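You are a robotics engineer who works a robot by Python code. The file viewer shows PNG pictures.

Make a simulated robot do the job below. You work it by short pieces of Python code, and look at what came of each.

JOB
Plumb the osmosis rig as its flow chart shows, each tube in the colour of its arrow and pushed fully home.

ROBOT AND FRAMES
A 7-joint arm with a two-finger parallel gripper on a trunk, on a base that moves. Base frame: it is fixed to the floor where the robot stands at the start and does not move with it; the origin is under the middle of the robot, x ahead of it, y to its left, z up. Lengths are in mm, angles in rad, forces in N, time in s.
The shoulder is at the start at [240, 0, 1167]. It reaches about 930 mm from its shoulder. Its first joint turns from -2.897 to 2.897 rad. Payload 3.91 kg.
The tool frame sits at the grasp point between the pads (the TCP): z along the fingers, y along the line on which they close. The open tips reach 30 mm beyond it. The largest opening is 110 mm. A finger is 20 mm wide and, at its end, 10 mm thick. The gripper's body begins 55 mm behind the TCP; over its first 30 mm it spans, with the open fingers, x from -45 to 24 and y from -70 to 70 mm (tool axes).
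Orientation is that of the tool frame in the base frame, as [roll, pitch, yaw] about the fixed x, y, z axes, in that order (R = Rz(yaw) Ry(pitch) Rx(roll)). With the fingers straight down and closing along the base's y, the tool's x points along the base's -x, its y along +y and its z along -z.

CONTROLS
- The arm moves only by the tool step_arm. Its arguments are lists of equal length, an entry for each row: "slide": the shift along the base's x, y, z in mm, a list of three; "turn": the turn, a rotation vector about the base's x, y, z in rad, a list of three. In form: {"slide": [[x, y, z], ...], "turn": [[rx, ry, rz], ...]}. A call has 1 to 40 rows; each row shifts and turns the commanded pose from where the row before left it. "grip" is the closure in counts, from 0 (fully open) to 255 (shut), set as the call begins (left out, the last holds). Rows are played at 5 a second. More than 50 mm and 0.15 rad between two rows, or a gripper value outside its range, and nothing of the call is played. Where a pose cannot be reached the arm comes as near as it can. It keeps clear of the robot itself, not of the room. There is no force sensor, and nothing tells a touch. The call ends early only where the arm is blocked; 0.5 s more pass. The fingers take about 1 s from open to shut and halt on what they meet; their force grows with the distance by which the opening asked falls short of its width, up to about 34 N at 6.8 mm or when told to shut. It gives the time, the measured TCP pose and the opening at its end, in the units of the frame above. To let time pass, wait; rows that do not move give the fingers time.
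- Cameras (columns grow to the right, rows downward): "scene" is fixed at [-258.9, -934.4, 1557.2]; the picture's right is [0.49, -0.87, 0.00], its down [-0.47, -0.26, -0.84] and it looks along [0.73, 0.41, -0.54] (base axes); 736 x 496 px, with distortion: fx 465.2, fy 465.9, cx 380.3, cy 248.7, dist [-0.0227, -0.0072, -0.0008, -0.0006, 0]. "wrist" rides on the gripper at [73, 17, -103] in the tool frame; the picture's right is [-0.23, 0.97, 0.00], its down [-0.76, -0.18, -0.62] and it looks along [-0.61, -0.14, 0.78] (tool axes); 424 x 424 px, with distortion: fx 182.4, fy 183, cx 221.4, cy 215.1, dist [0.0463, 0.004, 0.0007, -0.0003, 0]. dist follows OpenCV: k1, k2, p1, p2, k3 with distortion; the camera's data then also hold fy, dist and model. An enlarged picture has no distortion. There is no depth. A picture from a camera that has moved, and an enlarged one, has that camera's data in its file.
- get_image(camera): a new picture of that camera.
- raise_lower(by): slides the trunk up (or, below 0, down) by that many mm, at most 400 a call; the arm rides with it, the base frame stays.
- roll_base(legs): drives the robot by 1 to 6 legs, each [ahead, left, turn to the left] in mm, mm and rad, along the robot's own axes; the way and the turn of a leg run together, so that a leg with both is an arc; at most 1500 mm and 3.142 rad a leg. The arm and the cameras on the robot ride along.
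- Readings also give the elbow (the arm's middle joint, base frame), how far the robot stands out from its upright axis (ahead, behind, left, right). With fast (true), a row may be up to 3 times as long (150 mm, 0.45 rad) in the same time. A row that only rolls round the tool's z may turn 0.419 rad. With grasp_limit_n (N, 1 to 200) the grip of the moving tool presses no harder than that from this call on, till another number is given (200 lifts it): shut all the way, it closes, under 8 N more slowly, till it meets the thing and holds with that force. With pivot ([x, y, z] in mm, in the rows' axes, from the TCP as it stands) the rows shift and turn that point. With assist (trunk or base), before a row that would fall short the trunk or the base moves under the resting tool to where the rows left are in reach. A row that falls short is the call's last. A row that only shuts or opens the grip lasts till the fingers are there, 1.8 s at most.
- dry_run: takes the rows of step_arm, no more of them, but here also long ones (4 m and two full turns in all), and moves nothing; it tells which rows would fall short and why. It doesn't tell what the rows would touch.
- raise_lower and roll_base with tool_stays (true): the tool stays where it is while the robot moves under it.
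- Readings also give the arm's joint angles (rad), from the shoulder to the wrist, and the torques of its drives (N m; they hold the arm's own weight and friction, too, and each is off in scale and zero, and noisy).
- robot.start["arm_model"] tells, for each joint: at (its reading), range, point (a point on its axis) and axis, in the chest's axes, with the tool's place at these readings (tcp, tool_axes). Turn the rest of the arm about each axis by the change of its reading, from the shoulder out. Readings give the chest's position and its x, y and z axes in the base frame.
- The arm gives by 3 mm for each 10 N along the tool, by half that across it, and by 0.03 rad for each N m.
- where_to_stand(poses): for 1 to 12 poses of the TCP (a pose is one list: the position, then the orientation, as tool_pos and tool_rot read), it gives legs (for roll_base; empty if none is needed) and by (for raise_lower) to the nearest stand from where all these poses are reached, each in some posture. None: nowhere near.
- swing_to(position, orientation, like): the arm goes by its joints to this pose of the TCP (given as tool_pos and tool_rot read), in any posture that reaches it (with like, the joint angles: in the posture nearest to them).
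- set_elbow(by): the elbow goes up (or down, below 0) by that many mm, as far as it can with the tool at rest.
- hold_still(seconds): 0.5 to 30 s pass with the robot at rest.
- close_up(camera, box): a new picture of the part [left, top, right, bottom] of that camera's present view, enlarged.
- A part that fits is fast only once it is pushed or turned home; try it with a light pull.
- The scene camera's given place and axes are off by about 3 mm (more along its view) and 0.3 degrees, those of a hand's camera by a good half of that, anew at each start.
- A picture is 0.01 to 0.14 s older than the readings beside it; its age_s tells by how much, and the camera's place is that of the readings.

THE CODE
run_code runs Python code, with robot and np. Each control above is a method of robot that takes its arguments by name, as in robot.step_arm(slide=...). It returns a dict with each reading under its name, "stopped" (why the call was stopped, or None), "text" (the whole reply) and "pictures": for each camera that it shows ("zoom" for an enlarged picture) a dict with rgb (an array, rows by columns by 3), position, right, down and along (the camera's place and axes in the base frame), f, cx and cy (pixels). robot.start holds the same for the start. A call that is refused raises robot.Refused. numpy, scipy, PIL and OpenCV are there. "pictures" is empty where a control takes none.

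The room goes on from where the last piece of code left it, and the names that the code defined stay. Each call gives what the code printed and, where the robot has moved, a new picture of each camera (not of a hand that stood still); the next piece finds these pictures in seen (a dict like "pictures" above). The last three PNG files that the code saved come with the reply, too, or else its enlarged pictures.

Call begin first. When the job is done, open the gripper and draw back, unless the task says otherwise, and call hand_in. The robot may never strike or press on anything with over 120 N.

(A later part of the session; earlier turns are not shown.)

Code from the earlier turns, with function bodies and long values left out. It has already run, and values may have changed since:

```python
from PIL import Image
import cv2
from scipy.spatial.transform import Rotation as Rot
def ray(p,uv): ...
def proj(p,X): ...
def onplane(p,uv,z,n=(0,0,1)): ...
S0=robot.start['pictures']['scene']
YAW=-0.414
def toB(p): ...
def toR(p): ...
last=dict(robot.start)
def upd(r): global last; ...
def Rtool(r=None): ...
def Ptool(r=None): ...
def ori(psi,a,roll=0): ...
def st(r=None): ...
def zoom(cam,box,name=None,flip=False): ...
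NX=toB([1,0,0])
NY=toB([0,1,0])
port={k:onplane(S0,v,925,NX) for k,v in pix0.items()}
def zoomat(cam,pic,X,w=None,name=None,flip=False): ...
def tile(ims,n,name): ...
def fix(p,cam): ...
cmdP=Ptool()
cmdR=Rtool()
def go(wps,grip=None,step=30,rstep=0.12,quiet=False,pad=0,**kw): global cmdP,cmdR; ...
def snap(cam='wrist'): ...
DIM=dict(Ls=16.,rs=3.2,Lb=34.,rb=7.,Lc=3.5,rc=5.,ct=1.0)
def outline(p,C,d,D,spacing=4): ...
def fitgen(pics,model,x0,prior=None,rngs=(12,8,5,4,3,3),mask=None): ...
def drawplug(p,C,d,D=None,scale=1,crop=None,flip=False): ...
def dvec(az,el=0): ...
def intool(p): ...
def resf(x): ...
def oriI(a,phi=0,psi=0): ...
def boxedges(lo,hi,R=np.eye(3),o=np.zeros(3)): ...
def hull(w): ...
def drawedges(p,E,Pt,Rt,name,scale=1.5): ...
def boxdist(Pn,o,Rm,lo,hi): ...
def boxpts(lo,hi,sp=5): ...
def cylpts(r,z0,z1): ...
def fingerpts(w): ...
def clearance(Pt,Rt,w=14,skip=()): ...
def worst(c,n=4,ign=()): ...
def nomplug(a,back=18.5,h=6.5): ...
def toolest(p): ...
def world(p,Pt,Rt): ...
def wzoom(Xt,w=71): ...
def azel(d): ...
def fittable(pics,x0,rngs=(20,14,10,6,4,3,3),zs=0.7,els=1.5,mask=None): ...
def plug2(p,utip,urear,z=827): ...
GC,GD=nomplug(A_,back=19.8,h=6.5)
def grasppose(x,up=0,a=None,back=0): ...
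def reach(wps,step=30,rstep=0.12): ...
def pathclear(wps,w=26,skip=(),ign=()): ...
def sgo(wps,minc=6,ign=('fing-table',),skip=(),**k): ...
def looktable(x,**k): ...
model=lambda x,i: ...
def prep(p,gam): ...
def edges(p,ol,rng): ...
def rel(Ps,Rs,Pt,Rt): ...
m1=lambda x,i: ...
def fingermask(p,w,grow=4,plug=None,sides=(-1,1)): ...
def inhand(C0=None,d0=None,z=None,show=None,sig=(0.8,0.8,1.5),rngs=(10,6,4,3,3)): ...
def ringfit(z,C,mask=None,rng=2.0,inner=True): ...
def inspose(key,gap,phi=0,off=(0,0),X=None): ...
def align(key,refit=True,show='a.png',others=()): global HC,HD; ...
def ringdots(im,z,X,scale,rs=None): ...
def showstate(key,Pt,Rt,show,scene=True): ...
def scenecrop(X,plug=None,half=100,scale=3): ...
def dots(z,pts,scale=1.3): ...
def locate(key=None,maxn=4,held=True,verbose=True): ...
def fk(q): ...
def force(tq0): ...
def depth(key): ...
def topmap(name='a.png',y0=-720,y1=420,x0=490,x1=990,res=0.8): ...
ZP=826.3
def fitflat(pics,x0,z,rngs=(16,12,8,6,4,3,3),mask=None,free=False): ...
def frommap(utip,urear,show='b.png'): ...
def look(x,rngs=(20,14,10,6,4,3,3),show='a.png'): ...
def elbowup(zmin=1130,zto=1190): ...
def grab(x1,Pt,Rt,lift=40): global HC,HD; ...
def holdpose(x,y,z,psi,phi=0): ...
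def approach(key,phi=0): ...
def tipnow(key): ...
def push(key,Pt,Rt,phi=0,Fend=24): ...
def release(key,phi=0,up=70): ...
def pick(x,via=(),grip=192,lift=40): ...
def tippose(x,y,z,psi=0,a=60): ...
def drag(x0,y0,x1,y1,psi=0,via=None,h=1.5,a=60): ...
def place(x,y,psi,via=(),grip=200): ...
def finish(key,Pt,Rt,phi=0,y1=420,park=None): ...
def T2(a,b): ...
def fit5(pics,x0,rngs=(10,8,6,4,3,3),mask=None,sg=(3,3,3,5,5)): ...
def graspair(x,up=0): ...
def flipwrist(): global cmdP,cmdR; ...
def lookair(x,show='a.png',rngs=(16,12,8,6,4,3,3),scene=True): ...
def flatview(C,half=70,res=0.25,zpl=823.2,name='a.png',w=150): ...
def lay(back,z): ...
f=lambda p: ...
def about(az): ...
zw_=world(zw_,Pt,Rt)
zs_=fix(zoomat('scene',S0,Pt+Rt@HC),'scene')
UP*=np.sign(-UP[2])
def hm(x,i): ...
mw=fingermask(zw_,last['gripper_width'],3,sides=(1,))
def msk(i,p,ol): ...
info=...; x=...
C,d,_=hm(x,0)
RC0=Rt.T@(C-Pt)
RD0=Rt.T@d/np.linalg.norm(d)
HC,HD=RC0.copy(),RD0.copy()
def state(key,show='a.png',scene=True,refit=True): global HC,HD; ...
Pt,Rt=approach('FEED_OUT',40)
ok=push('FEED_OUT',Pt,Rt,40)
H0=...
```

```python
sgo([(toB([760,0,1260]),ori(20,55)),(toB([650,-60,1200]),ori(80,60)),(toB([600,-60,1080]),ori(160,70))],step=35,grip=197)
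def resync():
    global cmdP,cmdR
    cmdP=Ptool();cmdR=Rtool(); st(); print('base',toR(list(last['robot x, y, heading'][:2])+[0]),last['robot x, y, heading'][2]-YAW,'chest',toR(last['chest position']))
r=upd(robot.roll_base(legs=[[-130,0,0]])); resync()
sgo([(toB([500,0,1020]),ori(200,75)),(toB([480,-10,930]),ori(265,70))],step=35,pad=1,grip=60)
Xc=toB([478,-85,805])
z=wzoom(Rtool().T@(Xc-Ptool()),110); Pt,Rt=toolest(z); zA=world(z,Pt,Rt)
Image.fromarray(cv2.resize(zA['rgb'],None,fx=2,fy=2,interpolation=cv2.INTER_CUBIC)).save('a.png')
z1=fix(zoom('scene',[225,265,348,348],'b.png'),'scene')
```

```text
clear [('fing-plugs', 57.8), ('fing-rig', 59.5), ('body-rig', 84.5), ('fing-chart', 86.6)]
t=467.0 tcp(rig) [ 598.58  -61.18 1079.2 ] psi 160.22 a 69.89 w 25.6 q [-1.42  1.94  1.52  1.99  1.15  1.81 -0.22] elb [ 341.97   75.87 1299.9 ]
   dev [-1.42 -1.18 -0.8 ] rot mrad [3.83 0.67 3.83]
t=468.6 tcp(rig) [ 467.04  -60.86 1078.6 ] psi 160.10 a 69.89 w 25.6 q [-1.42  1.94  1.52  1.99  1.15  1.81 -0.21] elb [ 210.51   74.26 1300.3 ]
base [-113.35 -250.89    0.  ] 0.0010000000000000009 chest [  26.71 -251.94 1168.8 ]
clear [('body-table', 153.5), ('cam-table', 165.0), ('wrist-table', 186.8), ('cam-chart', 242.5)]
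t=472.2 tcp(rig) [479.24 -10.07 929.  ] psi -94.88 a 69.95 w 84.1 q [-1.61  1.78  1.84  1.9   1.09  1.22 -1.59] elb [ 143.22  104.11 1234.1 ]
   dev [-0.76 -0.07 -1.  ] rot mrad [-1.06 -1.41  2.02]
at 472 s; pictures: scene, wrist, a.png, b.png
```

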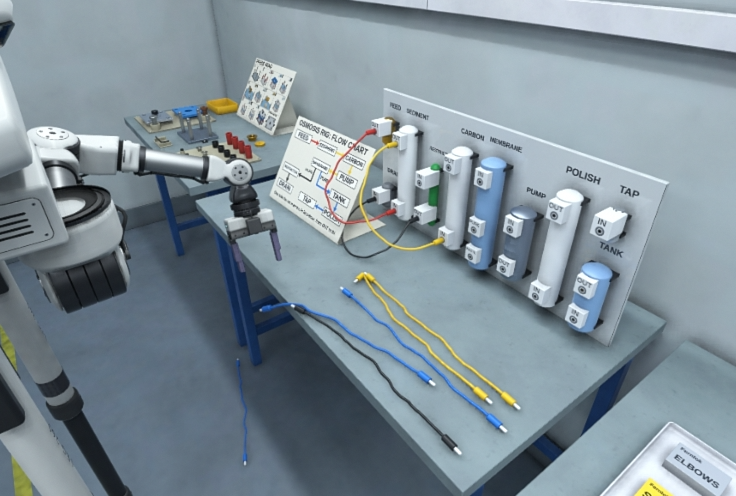

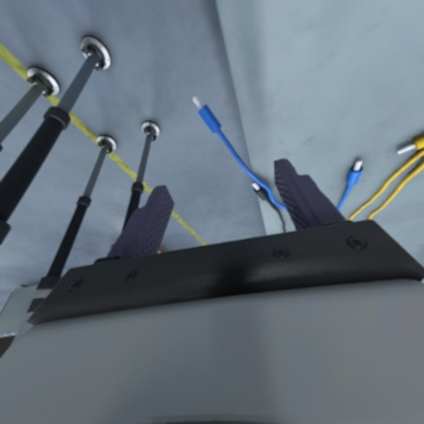

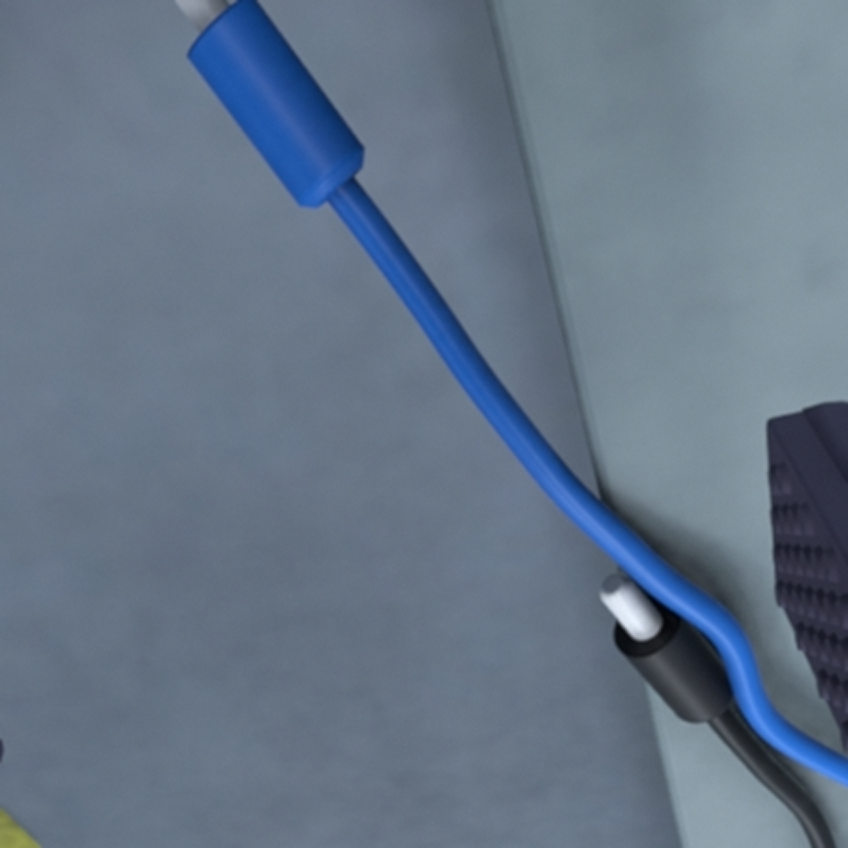

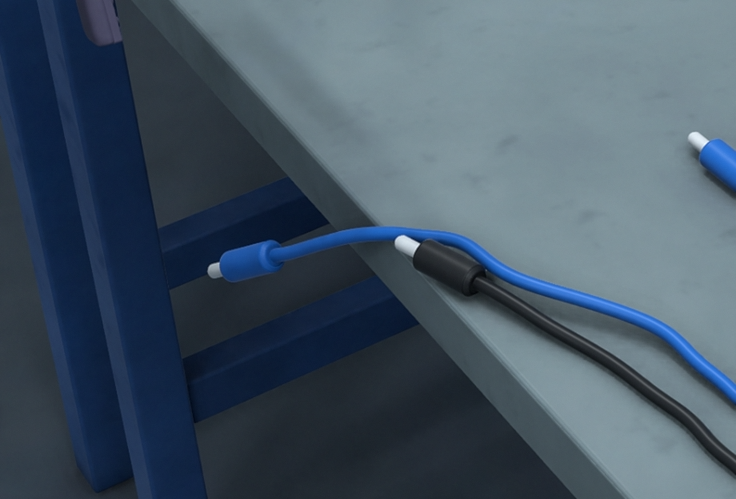

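```python
zB=world(zoom('wrist',[170,80,250,160]),Pt,Rt)
Xr,e=T2((338,186),(277,253)); Xs,e2=T2((222,25),(224,268)); print(Xr,e,Xs,e2,np.linalg.norm(Xr-Xs))
az,el=azel(toB(Xs-Xr))
xb,info=fit5([zB,z1],np.r_[Xr+30*(Xs-Xr)/np.linalg.norm(Xs-Xr),az,el]); print(xb,info)
tile([drawplug(p,toB(xb[:3]),dvec(*xb[3:]),scale=2,crop=250) for p in(zB,z1)],2,'b.png')
sgo([(toB([490,-20,960]),ori(190,80)),graspair(xb,90),graspair(xb,25)],pad=1,grip=192); elbowup()
x1,Pt,Rt=lookair(xb)
```

```text
[476.32 -48.87 787.86] [0.4 0.4] [462.86 -25.85 771.41] [2.2 2.2] 31.339813512200774
[464.64 -26.4  771.65 116.43 -31.92] [(119, 0.15), (40, 0.21)]
clear [('body-table', 61.6), ('cam-table', 99.7), ('wrist-table', 103.0), ('cam-chart', 235.7)]
t=477.7 tcp(rig) [463.56 -22.85 829.5 ] psi 116.46 a 88.17 w 27.2 q [-1.61  1.59  1.94  2.07  1.71  1.22  0.63] elb [ 145.19  109.56 1159.6 ]
   dev [ 0.68 -0.02  2.03] rot mrad [1.69 0.18 0.61]
plug [464.42 -26.75 771.72 116.31 -32.13] [(115, 0.16)]
at 478 s; pictures: scene, wrist, b.png, a.png
```

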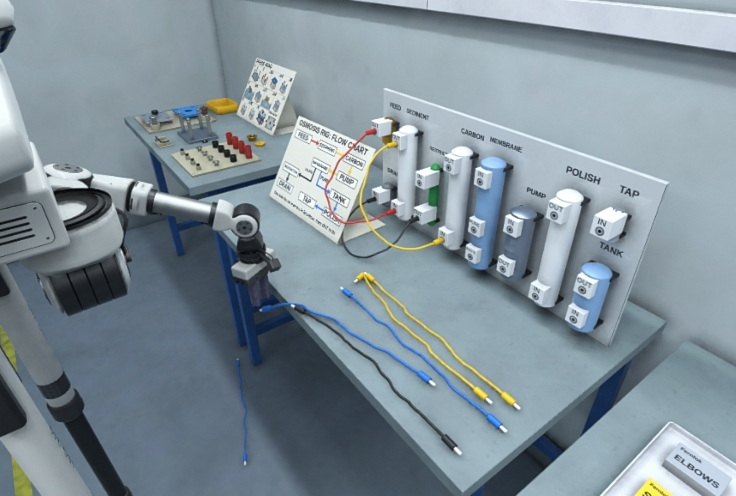

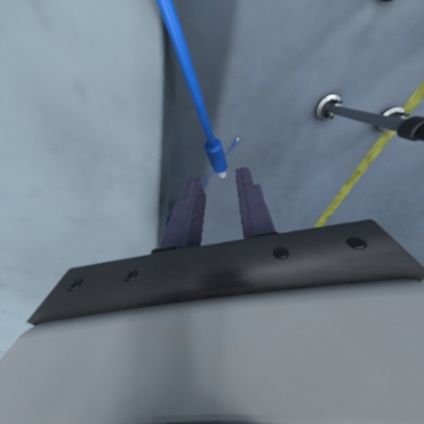

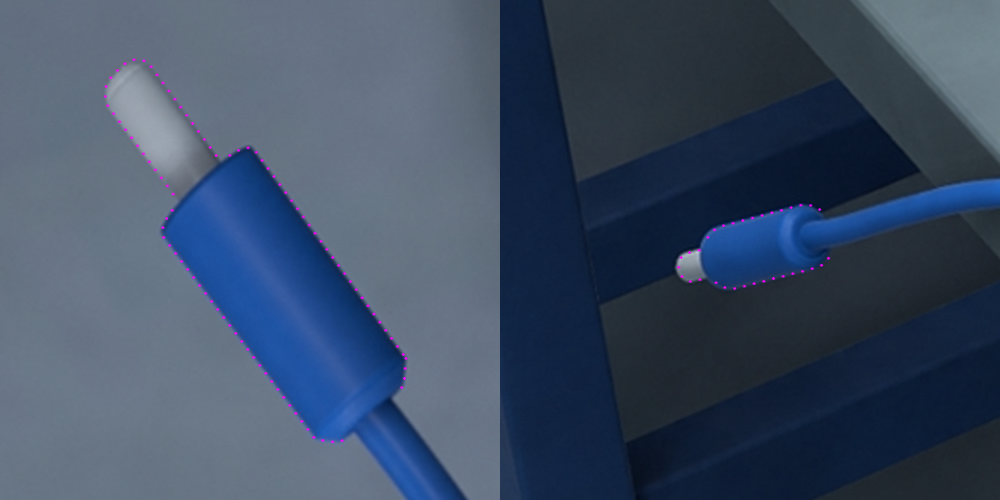

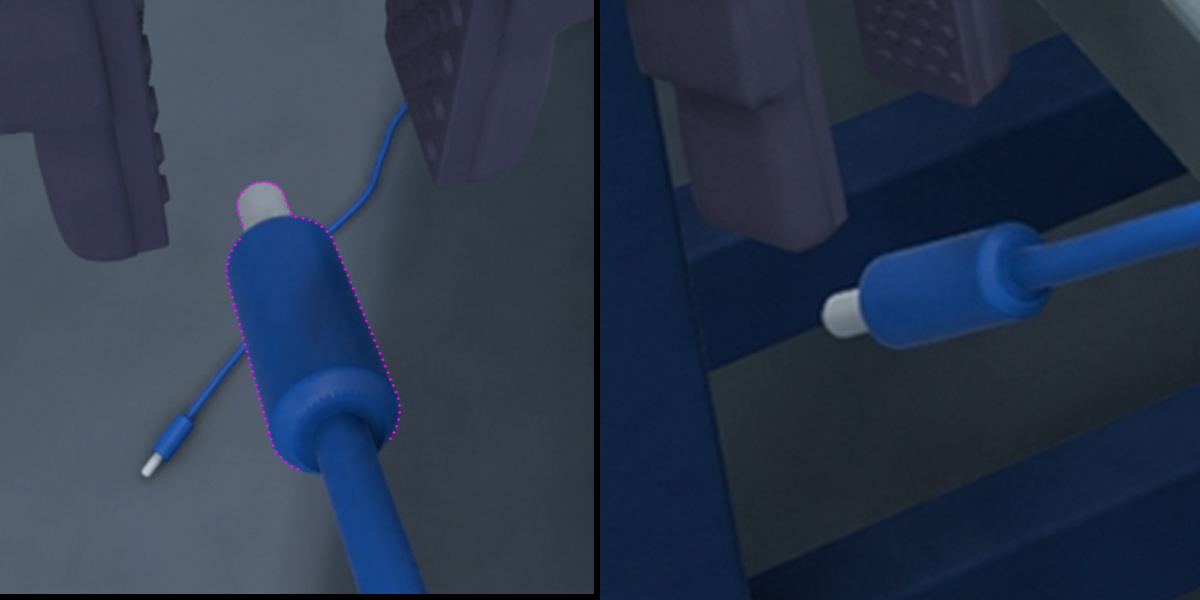

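```python
go([(cmdP,None)],grip=204,pad=2,quiet=True)
go([rel(*graspair(x1,0),Pt,Rt)],step=5,pad=1,quiet=True)
go([(cmdP,None)],grip=255,pad=2,quiet=True); print(last['gripper_width'])
HC,HD,im=inhand(sig=(1.5,1.5,3))
go([(cmdP+toB([0,0,60]),None)],step=10,quiet=True)
place(600,12,90,via=[holdpose(480,-10,890,110),holdpose(560,5,900,95)])
sgo([(toB([620,-100,1150]),ori(50,60)),(toB([620,-200,1250]),ori(0,60))],step=40)
topmap('a.png',x0=420)
Pg,Rg=grasppose([352,130,7,250,0]); Pu,_=grasppose([352,130,7,250,0],150)
eul=lambda R_:list(map(float,Rot.from_matrix(R_).as_euler('xyz')))
print(robot.where_to_stand(poses=[list(map(float,Pg))+eul(Rg),list(map(float,Pu))+eul(Rg)])['text'])
```

```text
12.2
inhand along,up,pitch,y,yaw [-0.71  0.51  0.48  0.25  0.29] [(46, 0.16)]
clear [('cam-table', 88.9), ('body-table', 89.6), ('wrist-table', 117.0), ('fing-chart', 147.6)]
t=490.0 tcp(rig) [600.46 -15.24 931.9 ] psi 89.97 a 59.91 w 23.6 q [-1.11  1.84  1.94  1.83  1.81  1.49  0.83] elb [ 306.83   48.2  1248.3 ]
   dev [0.39 0.6  0.4 ] rot mrad [ 1.7  -5.79 -0.07]
clear [('cam-table', 146.5), ('body-table', 147.0), ('fing-chart', 165.4), ('wrist-table', 174.5)]
t=493.3 tcp(rig) [ 619.98 -199.12 1251.  ] psi -0.02 a 59.98 w 23.6 q [-1.17  1.91  1.07  1.9   1.47  1.55  2.31] elb [ 283.58   43.45 1297.1 ]
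   dev [-0.02  0.88  1.  ] rot mrad [ 2.24 -0.4  -0.3 ]
legs: [[150.0, 75.0, 0.0], [0.0, 0.0, 0.524]]
by: -500.0
at 493 s; pictures: scene, wrist, a.png
```

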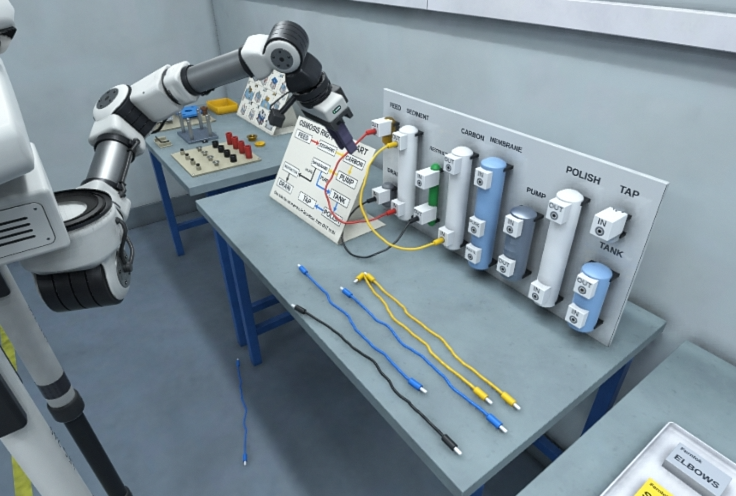

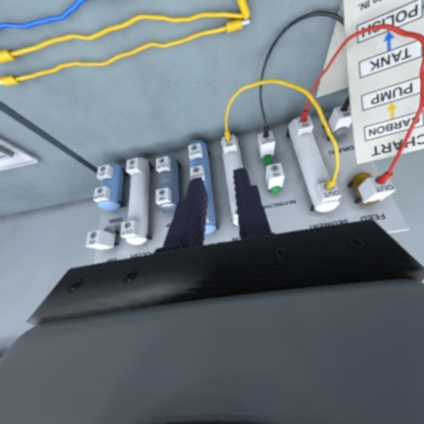

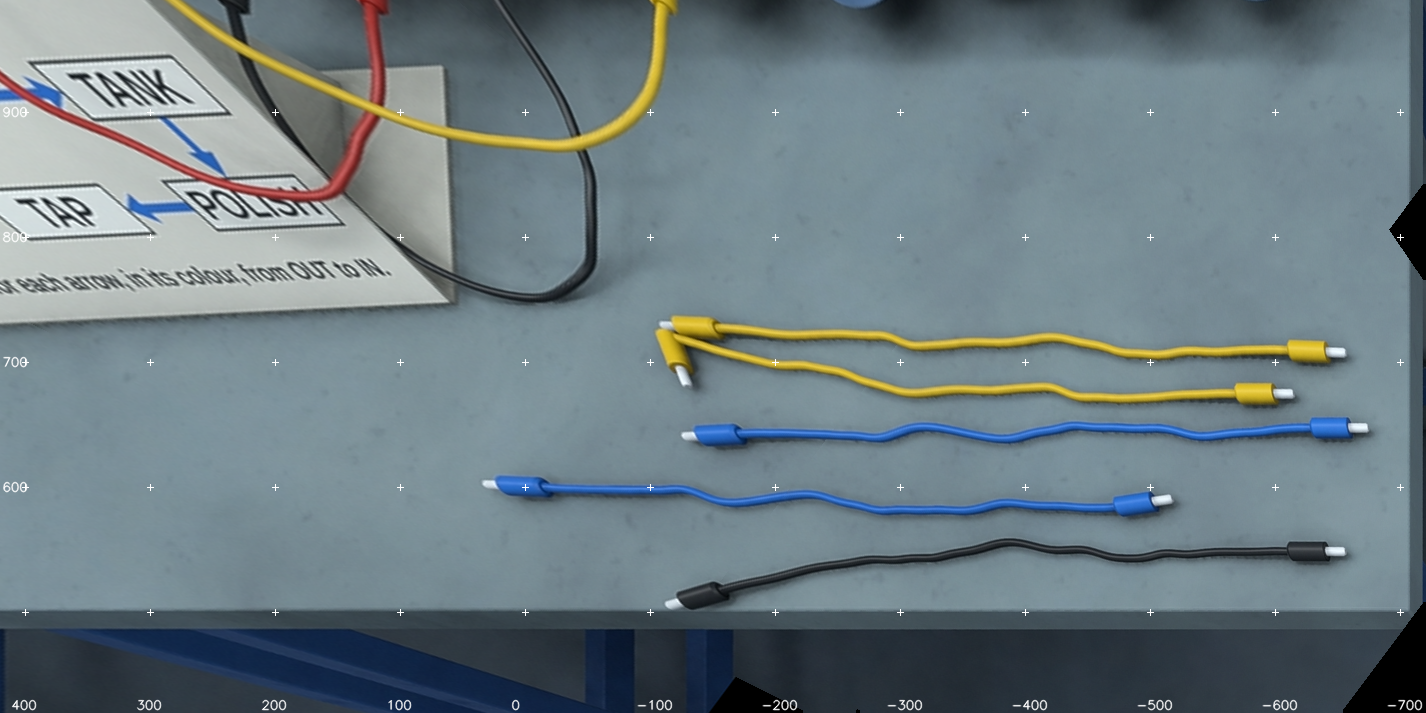

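```python
sgo([(toB([560,-150,1180]),ori(100,60)),(toB([480,-130,1120]),ori(200,60))],step=40,grip=180)
r=upd(robot.roll_base(legs=[[10,290,0]])); resync()
zf=fix(zoom('scene',[190,400,313,483],'a.png'),'scene')
go([(toB([360,140,1100]),ori(250,60))],step=30)
print(last['text'])
```

```text
clear [('cam-rig', 284.2), ('cam-plugs', 286.6), ('wrist-rig', 296.2), ('fing-rig', 298.2)]
t=499.6 tcp(rig) [ 480.12 -127.42 1119.8 ] psi -159.56 a 60.15 w 32.6 q [-1.3   2.    1.56  1.83  0.75  1.82 -0.9 ] elb [ 245.73   54.01 1318.5 ]
   dev [ 0.12  2.58 -0.2 ] rot mrad [ 6.26 -0.45  7.65]
t=502.7 tcp(rig) [ 491.29  157.65 1118.6 ] psi -160.14 a 59.86 w 32.6 q [-1.3   2.01  1.55  1.83  0.75  1.82 -0.89] elb [ 256.15  338.54 1319.  ]
base [-103.38   34.42    0.  ] -0.0020000000000000018 chest [  35.73   35.03 1163.9 ]
t=504.7 tcp(rig) [ 361.47  138.62 1102.2 ] psi -109.89 a 59.98 w 32.6 q [-1.9   1.89  1.32  2.33  0.65  1.48 -1.65] elb [  59.34  367.85 1283.7 ]
   dev [ 1.47 -1.38  2.2 ] rot mrad [0.39 2.25 1.97]
time: 504.7
tool_pos: [386.7, -18.5, 1102.2]
tool_rot: [-3.139, 0.524, 0.811]
gripper_width: 32.6
joint angles: [-1.901, 1.887, 1.323, 2.33, 0.653, 1.477, -1.649]
joint torques: [-0.59, 11.54, -6.8, -2.83, -0.5, -0.12, 0.01]
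elbow: [202.3, 312.9, 1283.7]
joints allow a turn about the tool's z of: [5.061, -0.175]
trunk travel left (down, up): [-679.0, 4.0]
robot x, y, heading: [-80.7, 73.4, -0.416]
stands out: [552.0, 340.0, 408.0, 340.0]
chest position: [47.1, 18.2, 1162.5]
chest axes: [[0.9149, -0.4037, -0.0001], [0.4037, 0.9149, 0.0], [0.0001, -0.0001, 1.0]]
at 505 s; pictures: scene, wrist, a.png
```

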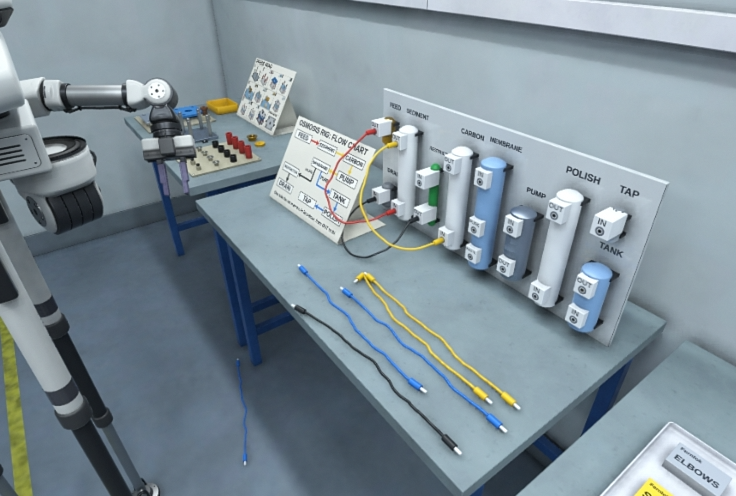

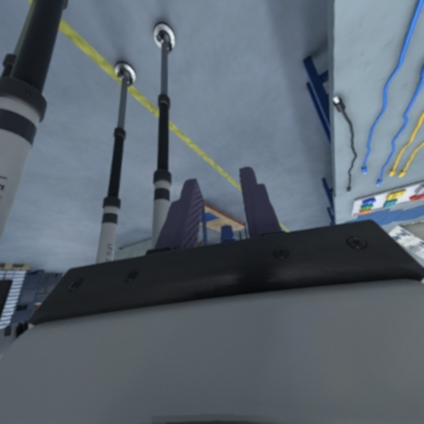

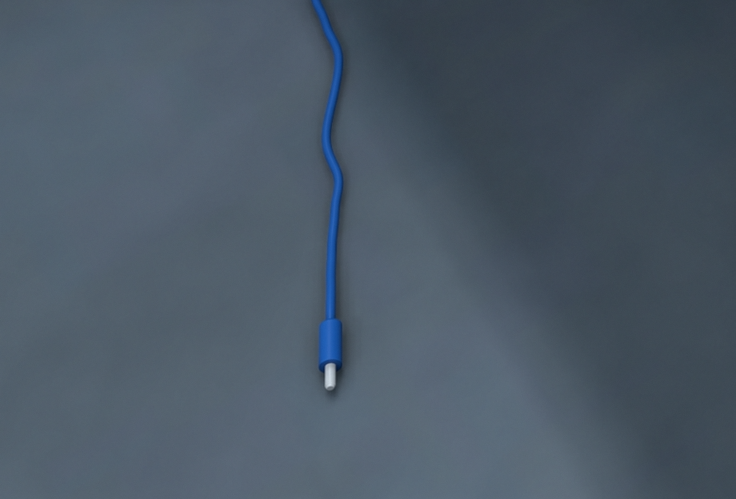

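```python
xf,L=plug2(zf,(330,387),(331,322),7); print(xf,L)
xf,info=fitflat([zf],xf,7,rngs=(5,4,3,2,2)); xf[3]%=360; print(xf,info)
go([(toB([360,150,950]),ori(250,60))],step=30)
r=upd(robot.raise_lower(by=-380)); resync()
```

```text
[ 353.23  130.      7.   -113.83    0.  ] 44.6669489335186
[352.74 129.57   7.   246.33   0.  ] [(38, 0.58)]
t=506.4 tcp(rig) [358.66 150.49 951.7 ] psi -109.97 a 59.92 w 32.6 q [-1.85  1.74  1.75  2.37  1.03  1.28 -1.59] elb [  72.45  386.72 1214.9 ]
   dev [-1.34  0.49  1.7 ] rot mrad [-0.85  1.77  0.47]
t=511.4 tcp(rig) [360.72 150.53 571.4 ] psi -109.94 a 60.03 w 32.6 q [-1.84  1.73  1.75  2.37  1.05  1.28 -1.59] elb [ 73.77 389.7  835.8 ]
base [-103.41   34.74    0.  ] -0.0020000000000000018 chest [ 36.56  35.62 785.5 ]
at 511 s; pictures: scene, wrist
```

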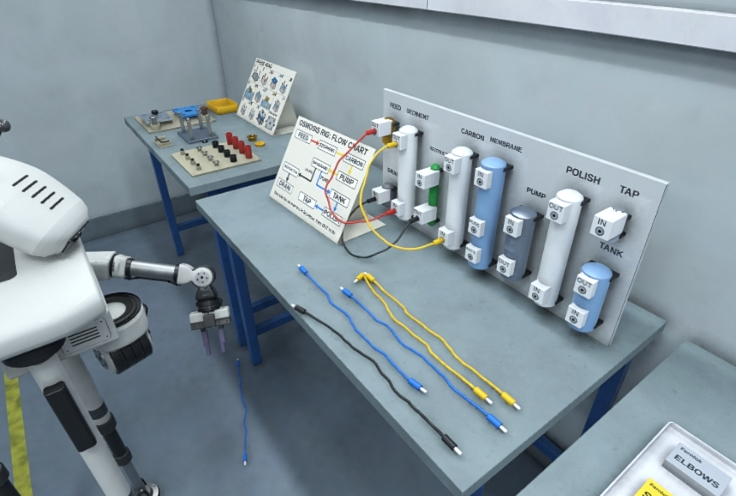

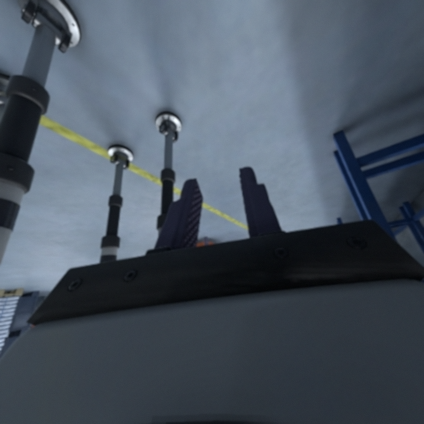

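```python
r=upd(robot.raise_lower(by=-270)); resync()
wp=[grasppose(xf,120,back=10),grasppose(xf,30,back=5)]
if reach(wp+[grasppose(xf,0)]):
    go(wp,pad=1,grip=188)
    ZPT=ZP; ZP=7.0
    x1,Pt,Rt=look(xf)
```

```text
t=514.3 tcp(rig) [360.69 150.84 378.7 ] psi -109.94 a 60.03 w 32.6 q [-1.85  1.72  1.75  2.37  1.05  1.29 -1.59] elb [ 72.63 386.57 640.9 ]
base [-103.41   34.74    0.  ] -0.0020000000000000018 chest [ 35.53  36.47 592.2 ]
would fall short: row 14 (row 14: the arm would meet the robot's body; short by 6.0 mm and 0.0 rad; the last pose is in reach with the trunk moved by 100.0 mm; with assist the robot looks for a place from which the rows are in reach)
at 514 s; pictures: scene, wrist
```

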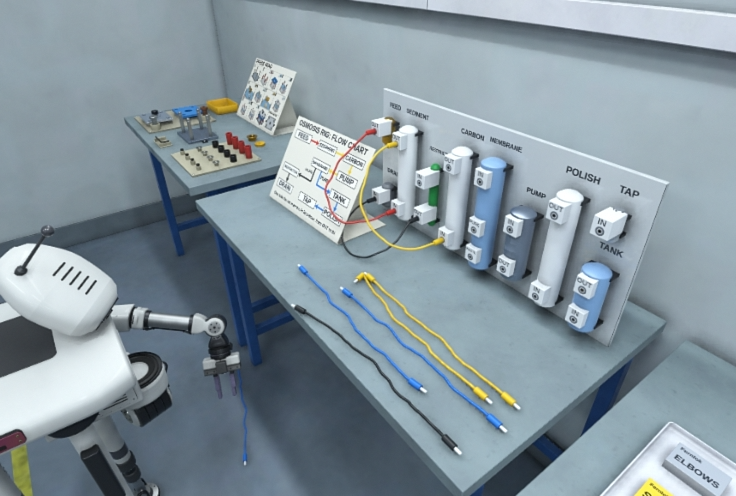

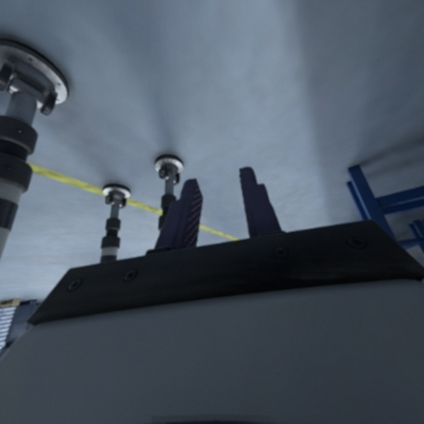

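```python
print(last['text'])
r=upd(robot.raise_lower(by=50)); resync()
wp=[grasppose(xf,120,back=10),grasppose(xf,30,back=5)]
if reach(wp+[grasppose(xf,-1)]):
    go(wp,pad=1,grip=188)
    ZPT=ZP; ZP=7.0
    x1,Pt,Rt=look(xf)
```

```text
time: 514.3
tool_pos: [390.9, -7.0, 378.7]
tool_rot: [-3.139, 0.523, 0.81]
gripper_width: 32.6
joint angles: [-1.847, 1.724, 1.751, 2.37, 1.052, 1.286, -1.595]
joint torques: [0.44, 12.08, -6.59, -0.22, -0.43, -0.16, 0.03]
elbow: [222.0, 324.7, 640.9]
out of reach, approached as far as the arm can: row 1 (row 1: the arm would meet the robot's body; short by 77.0 mm and 0.0 rad)
trunk travel left (down, up): [-106.0, 577.0]
robot x, y, heading: [-80.7, 73.4, -0.416]
stands out: [550.0, 340.0, 421.0, 340.0]
chest position: [47.2, 19.1, 592.2]
chest axes: [[0.9149, -0.4037, 0.0], [0.4037, 0.9149, 0.0], [0.0, 0.0, 1.0]]
t=515.5 tcp(rig) [360.03 150.11 428.7 ] psi -109.94 a 60.03 w 32.6 q [-1.85  1.73  1.74  2.37  1.04  1.29 -1.59] elb [ 72.96 387.81 690.8 ]
base [-103.41   34.74    0.  ] -0.0020000000000000018 chest [ 36.72  35.25 638.4 ]
t=518.8 tcp(rig) [365.21 157.96  61.1 ] psi -113.50 a 59.98 w 29.4 q [-1.5   1.25  2.45  1.69  1.45  0.85 -1.25] elb [184.54 365.3  500.6 ]
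   dev [-0.03 -0.13 -0.38] rot mrad [-0.16  0.63  3.02]
plug [354.14 129.32   7.   246.62   0.  ] [(109, 0.35)] free [353.94 128.99   6.51 246.61  -0.51] [(108, 0.2)]
at 519 s; pictures: scene, wrist, a.png
```

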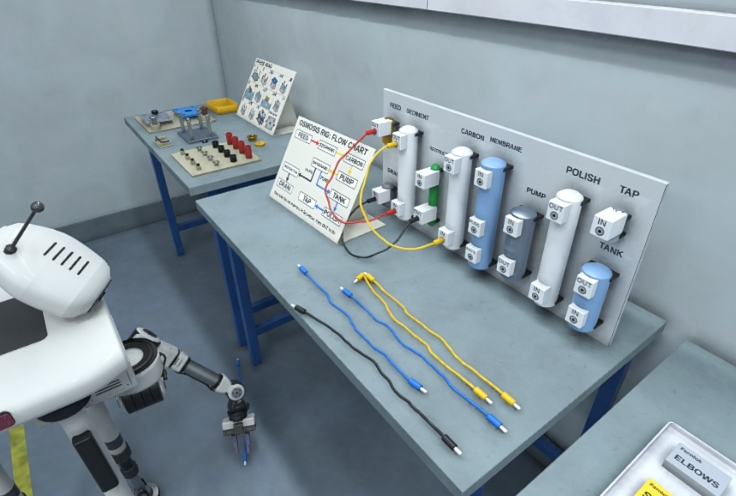

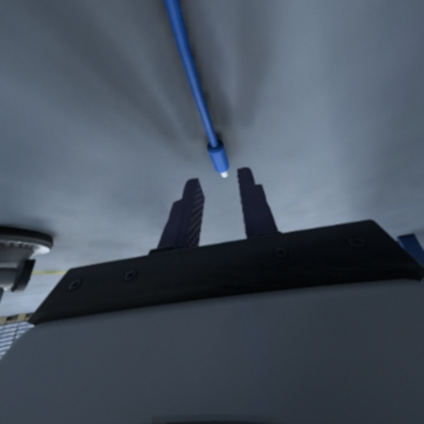

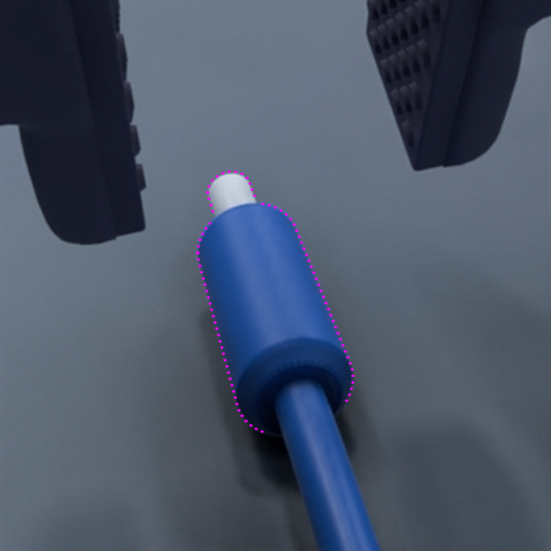

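```python
ZP=6.7
grab(x1,Pt,Rt,lift=60); ZP=ZPT
go([(toB([360,170,330]),ori(250,60))],step=25)
r=upd(robot.raise_lower(by=300)); resync()
r=upd(robot.raise_lower(by=225)); resync()
```

```text
plug [353.7  129.99   6.7  246.58   0.  ] [(106, 0.21)] free [353.64 129.89   6.6  246.53  -0.36] [(105, 0.18)]
touch F [ 0.08 -0.33 -0.86]
width 12.2
t=523.6 tcp(rig) [366.34 154.63  89.9 ] psi -113.04 a 59.98 w 12.2 q [-1.53  1.29  2.42  1.78  1.47  0.88 -1.32] elb [174.87 372.63 516.3 ]
   dev [ 2.35  1.32 -0.16] rot mrad [0.41 3.49 4.41]
inhand along,up,pitch,y,yaw [0.1  0.09 0.07 0.36 0.07] [(49, 0.2)]
t=525.9 tcp(rig) [360.08 171.87 331.9 ] psi -110.11 a 60.03 w 12.2 q [-1.75  1.76  2.06  2.26  1.15  1.07 -1.44] elb [104.9  394.42 684.1 ]
   dev [0.08 1.87 1.9 ] rot mrad [ 0.09 -1.5  -1.93]
t=530.5 tcp(rig) [359.37 171.01 629.7 ] psi -110.11 a 59.86 w 12.2 q [-1.75  1.76  2.06  2.26  1.15  1.06 -1.44] elb [104.38 393.86 983.7 ]
base [-103.41   34.74    0.  ] -0.0020000000000000018 chest [ 36.36  36.07 934.  ]
t=534.0 tcp(rig) [360.74 170.63 855.6 ] psi -110.17 a 59.86 w 12.2 q [-1.75  1.76  2.06  2.26  1.14  1.06 -1.44] elb [ 102.72  392.91 1208.8 ]
base [-103.32   34.78    0.  ] -0.0020000000000000018 chest [  36.82   36.28 1156.8 ]
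at 534 s; pictures: scene, wrist, a.png
```

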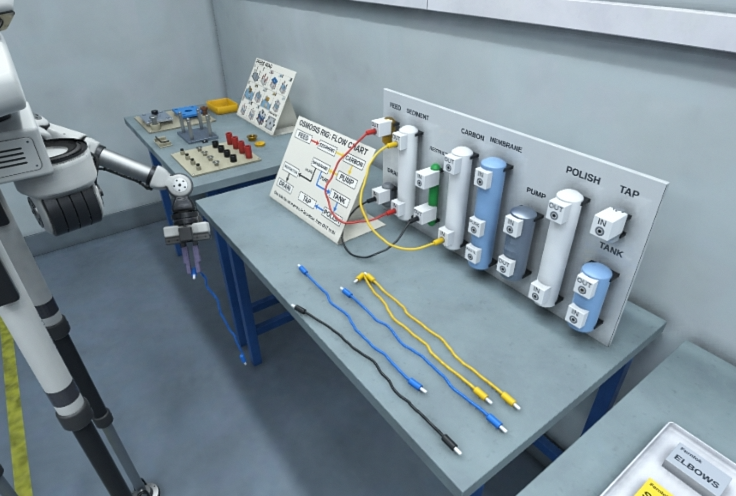

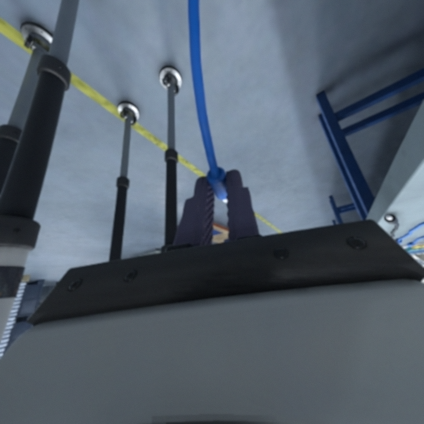

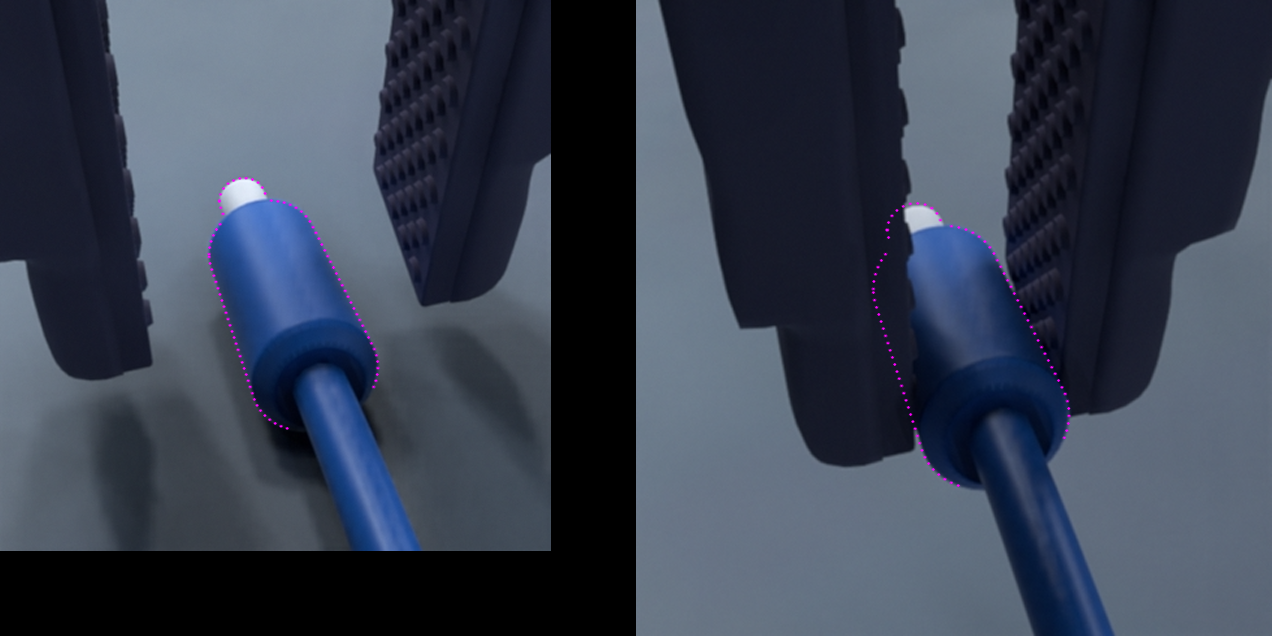

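```python
wp=[holdpose(370,260,1100,230),holdpose(400,330,1300,160),holdpose(420,330,1370,90)]
if reach(wp):
    go(wp,step=25,rstep=0.08,pad=6)
    r=upd(robot.roll_base(legs=[[100,0,0]])); resync()
```

```text
would fall short: row 13, 14, 15, 16, 17, 18, 19, 20, 21, 22, 23, 24, 25, 26, 27, 28, 29, 30, 31, 32 (row 13: the arm would meet the robot's body; short by 12.0 mm and 0.07 rad; another posture of the arm reaches the last pose; with assist the robot looks for a place from which the rows are in reach)
at 536 s; pictures: scene, wrist
```

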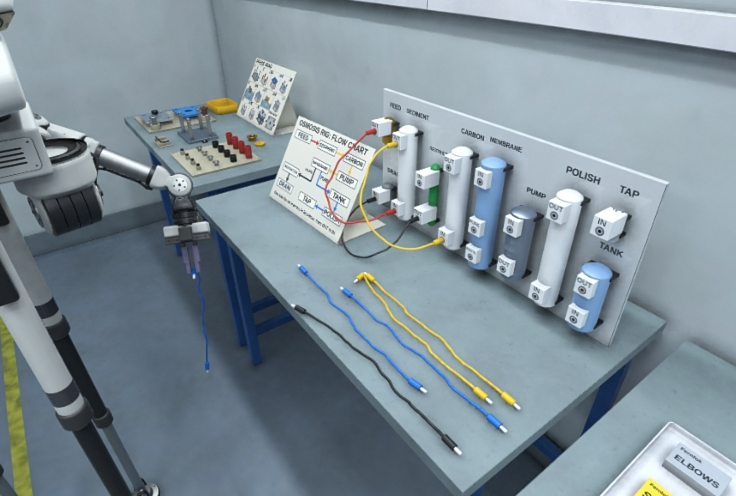

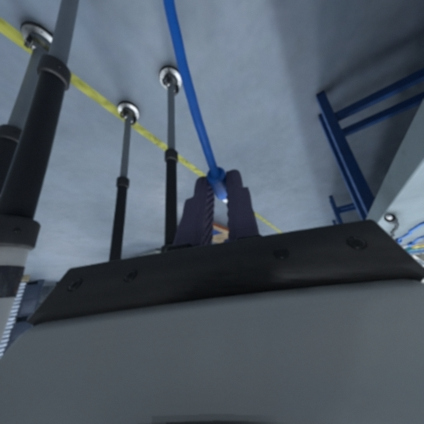

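```python
def hp(x,y,z,psi,a=60): 
    R_=ori(psi,a); return toB([x,y,z])-R_@HC,R_
for y,x,a_ in [(200,450,30),(100,460,30),(330,440,30),(330,440,10),(450,440,20)]:
    wp=[hp(360,y,860,180),hp(x,y+80,900,100),hp(x,y+120,1150,90,45),hp(x,y+120,1360,90,a_)]
    print(y,x,a_,reach(wp))
```

```text
would fall short: row 32, 33, 34, 35, 36, 37, 38, 39 (row 32: the arm would meet the robot's body; short by 15.0 mm and 0.017 rad; another posture of the arm reaches the last pose; with assist the robot looks for a place from which the rows are in reach)
200 450 30 False
would fall short: row 31, 32, 33, 34, 35, 36, 37, 38, 39 (row 31: the arm would meet the robot's body; short by 17.0 mm and 0.017 rad; another posture of the arm reaches the last pose; with assist the robot looks for a place from which the rows are in reach)
100 460 30 False
would fall short: row 36, 37, 38, 39 (row 36: the arm would meet the robot's body; short by 10.0 mm and 0.017 rad; another posture of the arm reaches the last pose; with assist the robot looks for a place from which the rows are in reach)
330 440 30 False
would fall short: row 36, 37, 38, 39 (row 36: the arm would meet the robot's body; short by 16.0 mm and 0.052 rad; another posture of the arm reaches the last pose; with assist the robot looks for a place from which the rows are in reach)
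330 440 10 False
450 440 20 True
at 539 s; pictures: scene, wrist
```

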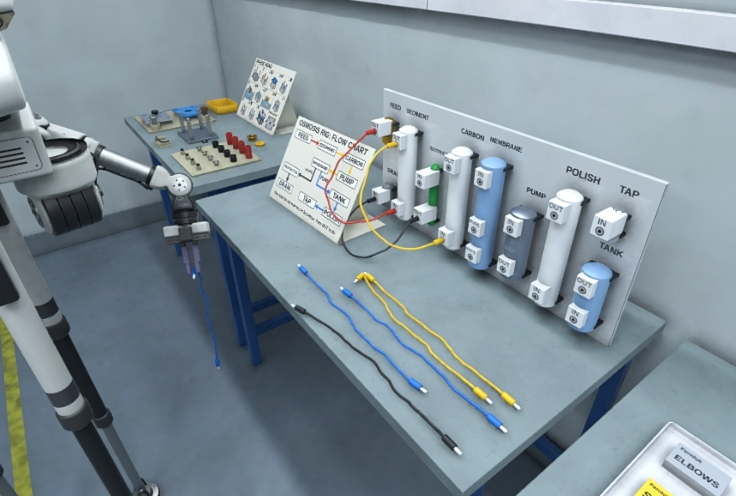

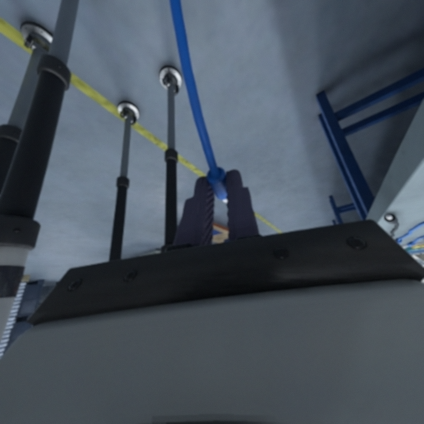

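```python
wp=[hp(360,450,880,180),hp(420,530,920,100),hp(430,570,1150,90,45),hp(440,570,1380,90,20)]
wp2=[hp(560,450,1390,90,20),hp(660,170,1380,90,20),hp(660,170,1340,90,20)]
if reach(wp+wp2):
    go(wp,step=20,rstep=0.07,pad=6); upd(robot.hold_still(seconds=5))
```

```text
would fall short: row 16, 17, 18, 19, 20, 21 (row 16: the arm would meet the robot's body; short by 79.0 mm and 0.0 rad; another posture of the arm reaches the last pose; with assist the robot looks for a place from which the rows are in reach)
at 541 s; pictures: scene, wrist
```

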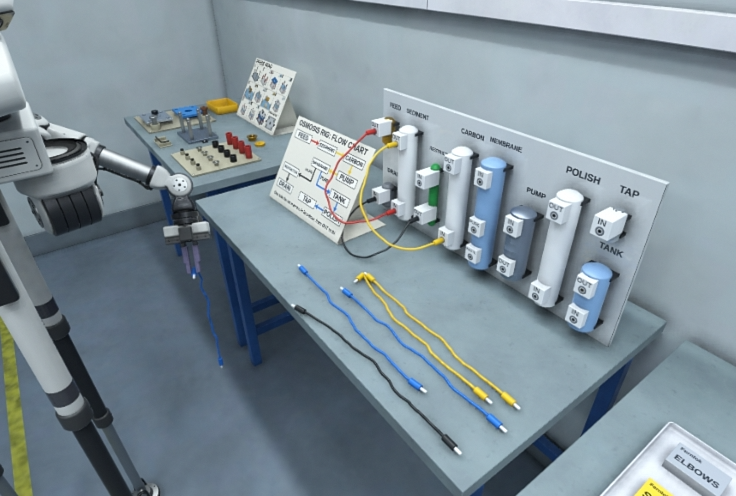

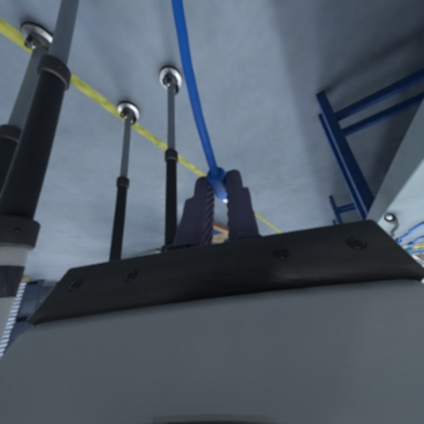

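```python
r=upd(robot.roll_base(legs=[[-150,0,0]])); resync()
for y,a_ in [(200,30),(300,30),(200,45),(100,30)]:
    wp=[hp(330,y,880,180),hp(420,y,950,100),hp(430,y,1150,90,50),hp(440,y,1370,90,a_)]
    ok=reach(wp); print(y,a_,ok)
    if ok: break
if ok:
    go(wp,step=20,rstep=0.07,pad=6); upd(robot.hold_still(seconds=4))
```

```text
t=542.4 tcp(rig) [211.75 172.12 855.5 ] psi -110.11 a 59.86 w 12.2 q [-1.75  1.76  2.06  2.26  1.14  1.07 -1.44] elb [ -44.06  391.12 1209.8 ]
base [-251.71   38.39    0.  ] -0.0040000000000000036 chest [-112.1    35.61 1157.  ]
would fall short: row 32, 33, 34, 35, 36, 37 (row 32: joint 2, 6 at its end (1 is at the shoulder); short by 32.0 mm and 0.052 rad; another posture of the arm reaches the last pose; with assist the robot looks for a place from which the rows are in reach)
200 30 False
would fall short: row 33, 34, 35, 36, 37 (row 33: the arm would meet the robot's body; short by 29.0 mm and 0.052 rad; another posture of the arm reaches the last pose; with assist the robot looks for a place from which the rows are in reach)
300 30 False
would fall short: row 32, 33, 34, 35, 36, 37, 38 (row 32: joint 2, 6 at its end (1 is at the shoulder); short by 20.0 mm and 0.017 rad; another posture of the arm reaches the last pose; with assist the robot looks for a place from which the rows are in reach)
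200 45 False
would fall short: row 31, 32, 33, 34, 35, 36, 37 (row 31: joint 2, 6 at its end (1 is at the shoulder); short by 31.0 mm and 0.052 rad; another posture of the arm reaches the last pose; with assist the robot looks for a place from which the rows are in reach)
100 30 False
at 543 s; pictures: scene, wrist
```

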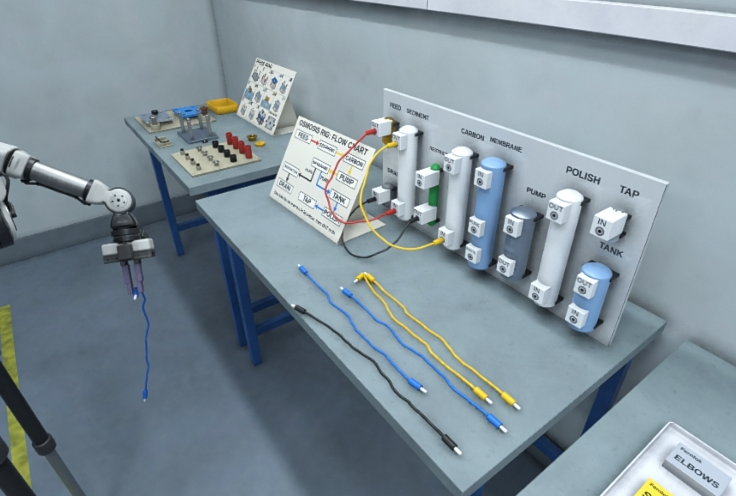

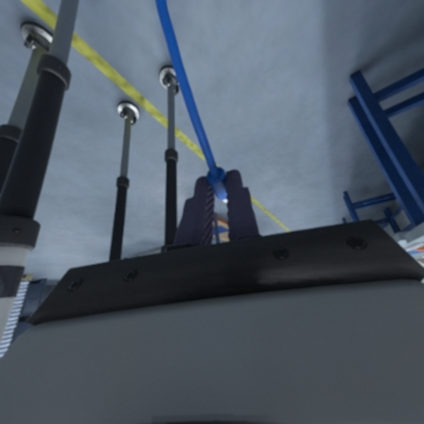

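```python
for y,ps,a_ in [(200,30,35),(200,10,35),(150,20,45),(300,40,30)]:
    wp=[hp(330,y,880,180),hp(420,y,950,90),hp(470,y,1150,ps,50),hp(490,y,1360,ps,a_)]
    ok=reach(wp); print(y,ps,a_,ok)
    if ok: break
if ok:
    go(wp,step=20,rstep=0.07,pad=6); upd(robot.hold_still(seconds=4))
```

```text
200 30 35 True
t=560.3 tcp(rig) [ 461.02  180.29 1369.8 ] psi 29.94 a 34.99 w 12.2 q [-1.32  2.01  0.9   1.93  1.83  1.67  1.97] elb [  92.36  335.94 1329.9 ]
   dev [ 0.36 -2.36 -1.22] rot mrad [-4.23 -2.54 -1.04]
at 564 s; pictures: scene, wrist
```

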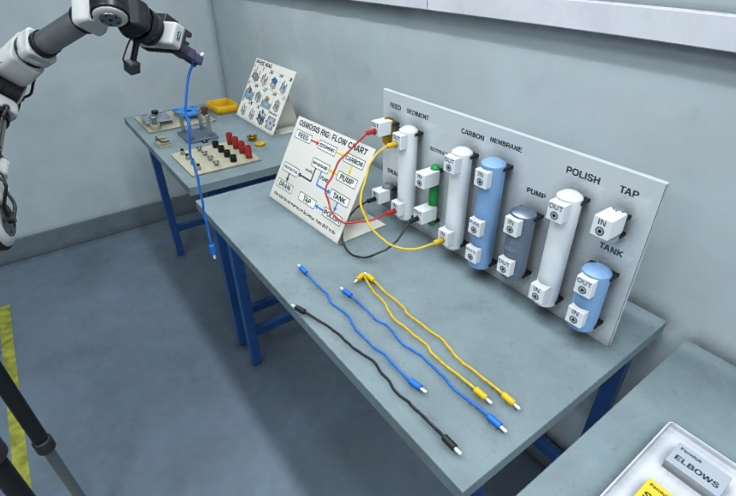

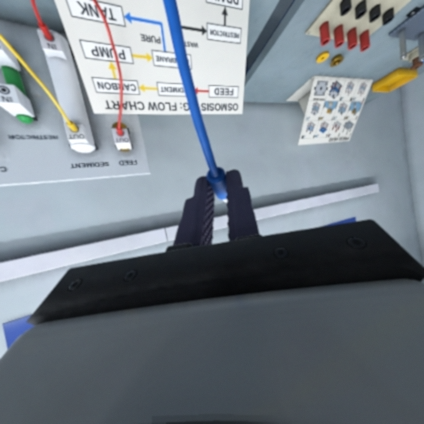

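```python
def bluetip():
    S=fix(snap('scene'),'scene'); im=S['rgb'].astype(int); return S
S=fix(S0,'scene')
o,d=ray(S,(213.5,259)); hp_=toR(Ptool()+Rtool()@HC); print(hp_)
for y in (140,165,190): print(toR(onplane(S,(213.5,259),y,NY)),toR(onplane(S,(188,100),y,NY)))
```

```text
[ 490.4   197.64 1358.89]
[408.36 140.   862.85] [ 429.8   140.   1282.29]
[414.45 165.   846.98] [ 436.37  165.   1275.95]
[420.54 190.   831.1 ] [ 442.94  190.   1269.61]
at 564 s; pictures: none, as the robot has not moved
```

```python
wp=[hp(490,120,1360,30,35)]
if reach(wp): go(wp,step=8,pad=3)
r=upd(robot.roll_base(legs=[[225,0,0]])); upd(robot.hold_still(seconds=12)); resync()
x0=toR(Ptool()+Rtool()@HC); print(x0)
wp=[hp(x0[0],125,1325,32,37),hp(700,215,1240,50,45),hp(680,340,1120,70,55),hp(668,460,990,85,60),hp(665,545,880,90,60),hp(665,580,850,90,60)]
print(reach(wp),pathclear(wp))
```

```text
t=567.0 tcp(rig) [ 460.7   101.72 1369.8 ] psi 29.99 a 34.99 w 12.2 q [-1.16  2.09  0.93  1.94  1.81  1.77  1.81] elb [ 132.45  301.88 1353.8 ]
   dev [ 0.04 -0.93 -1.22] rot mrad [-3.73 -2.25 -0.23]
t=581.3 tcp(rig) [ 690.24  101.11 1370.3 ] psi 29.77 a 34.88 w 12.2 q [-1.16  2.09  0.93  1.94  1.81  1.77  1.81] elb [ 364.86  300.46 1353.6 ]
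base [-21.94  37.     0.  ] 0.0020000000000000018 chest [ 115.44   34.34 1158.3 ]
[ 719.7   118.31 1359.35]
True [('fing-table', 23.4), ('body-chart', 50.6), ('fing-chart', 67.7), ('wrist-chart', 84.0)]
at 581 s; pictures: scene, wrist
```

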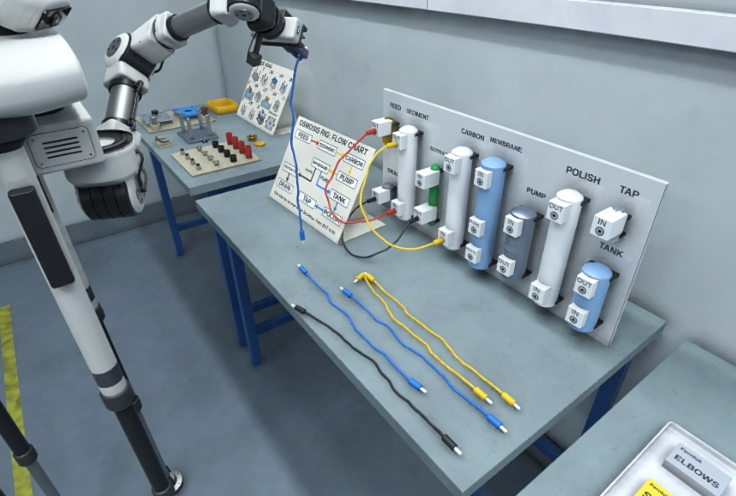

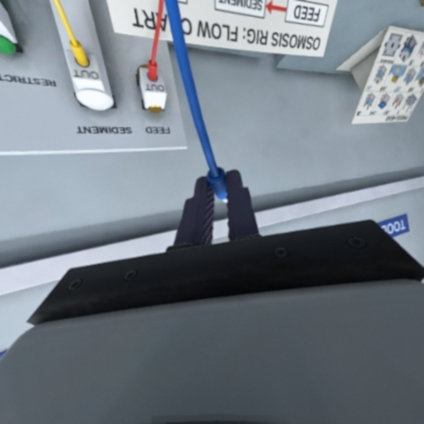

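```python
go(wp,step=15,rstep=0.06,pad=2)
Image.fromarray(scenecrop(toB([660,100,830]),half=200,scale=1.5)).save('b.png')
```

```text
t=592.0 tcp(rig) [665.29 552.4  872.8 ] psi 89.98 a 59.86 w 12.2 q [-1.38  1.47  1.75  1.26  2.15  1.35  1.56] elb [ 319.37  378.88 1121.2 ]
   dev [-0.07 -1.37 -1.59] rot mrad [ 2.4  -0.35 -0.41]
at 592 s; pictures: scene, wrist, b.png
```

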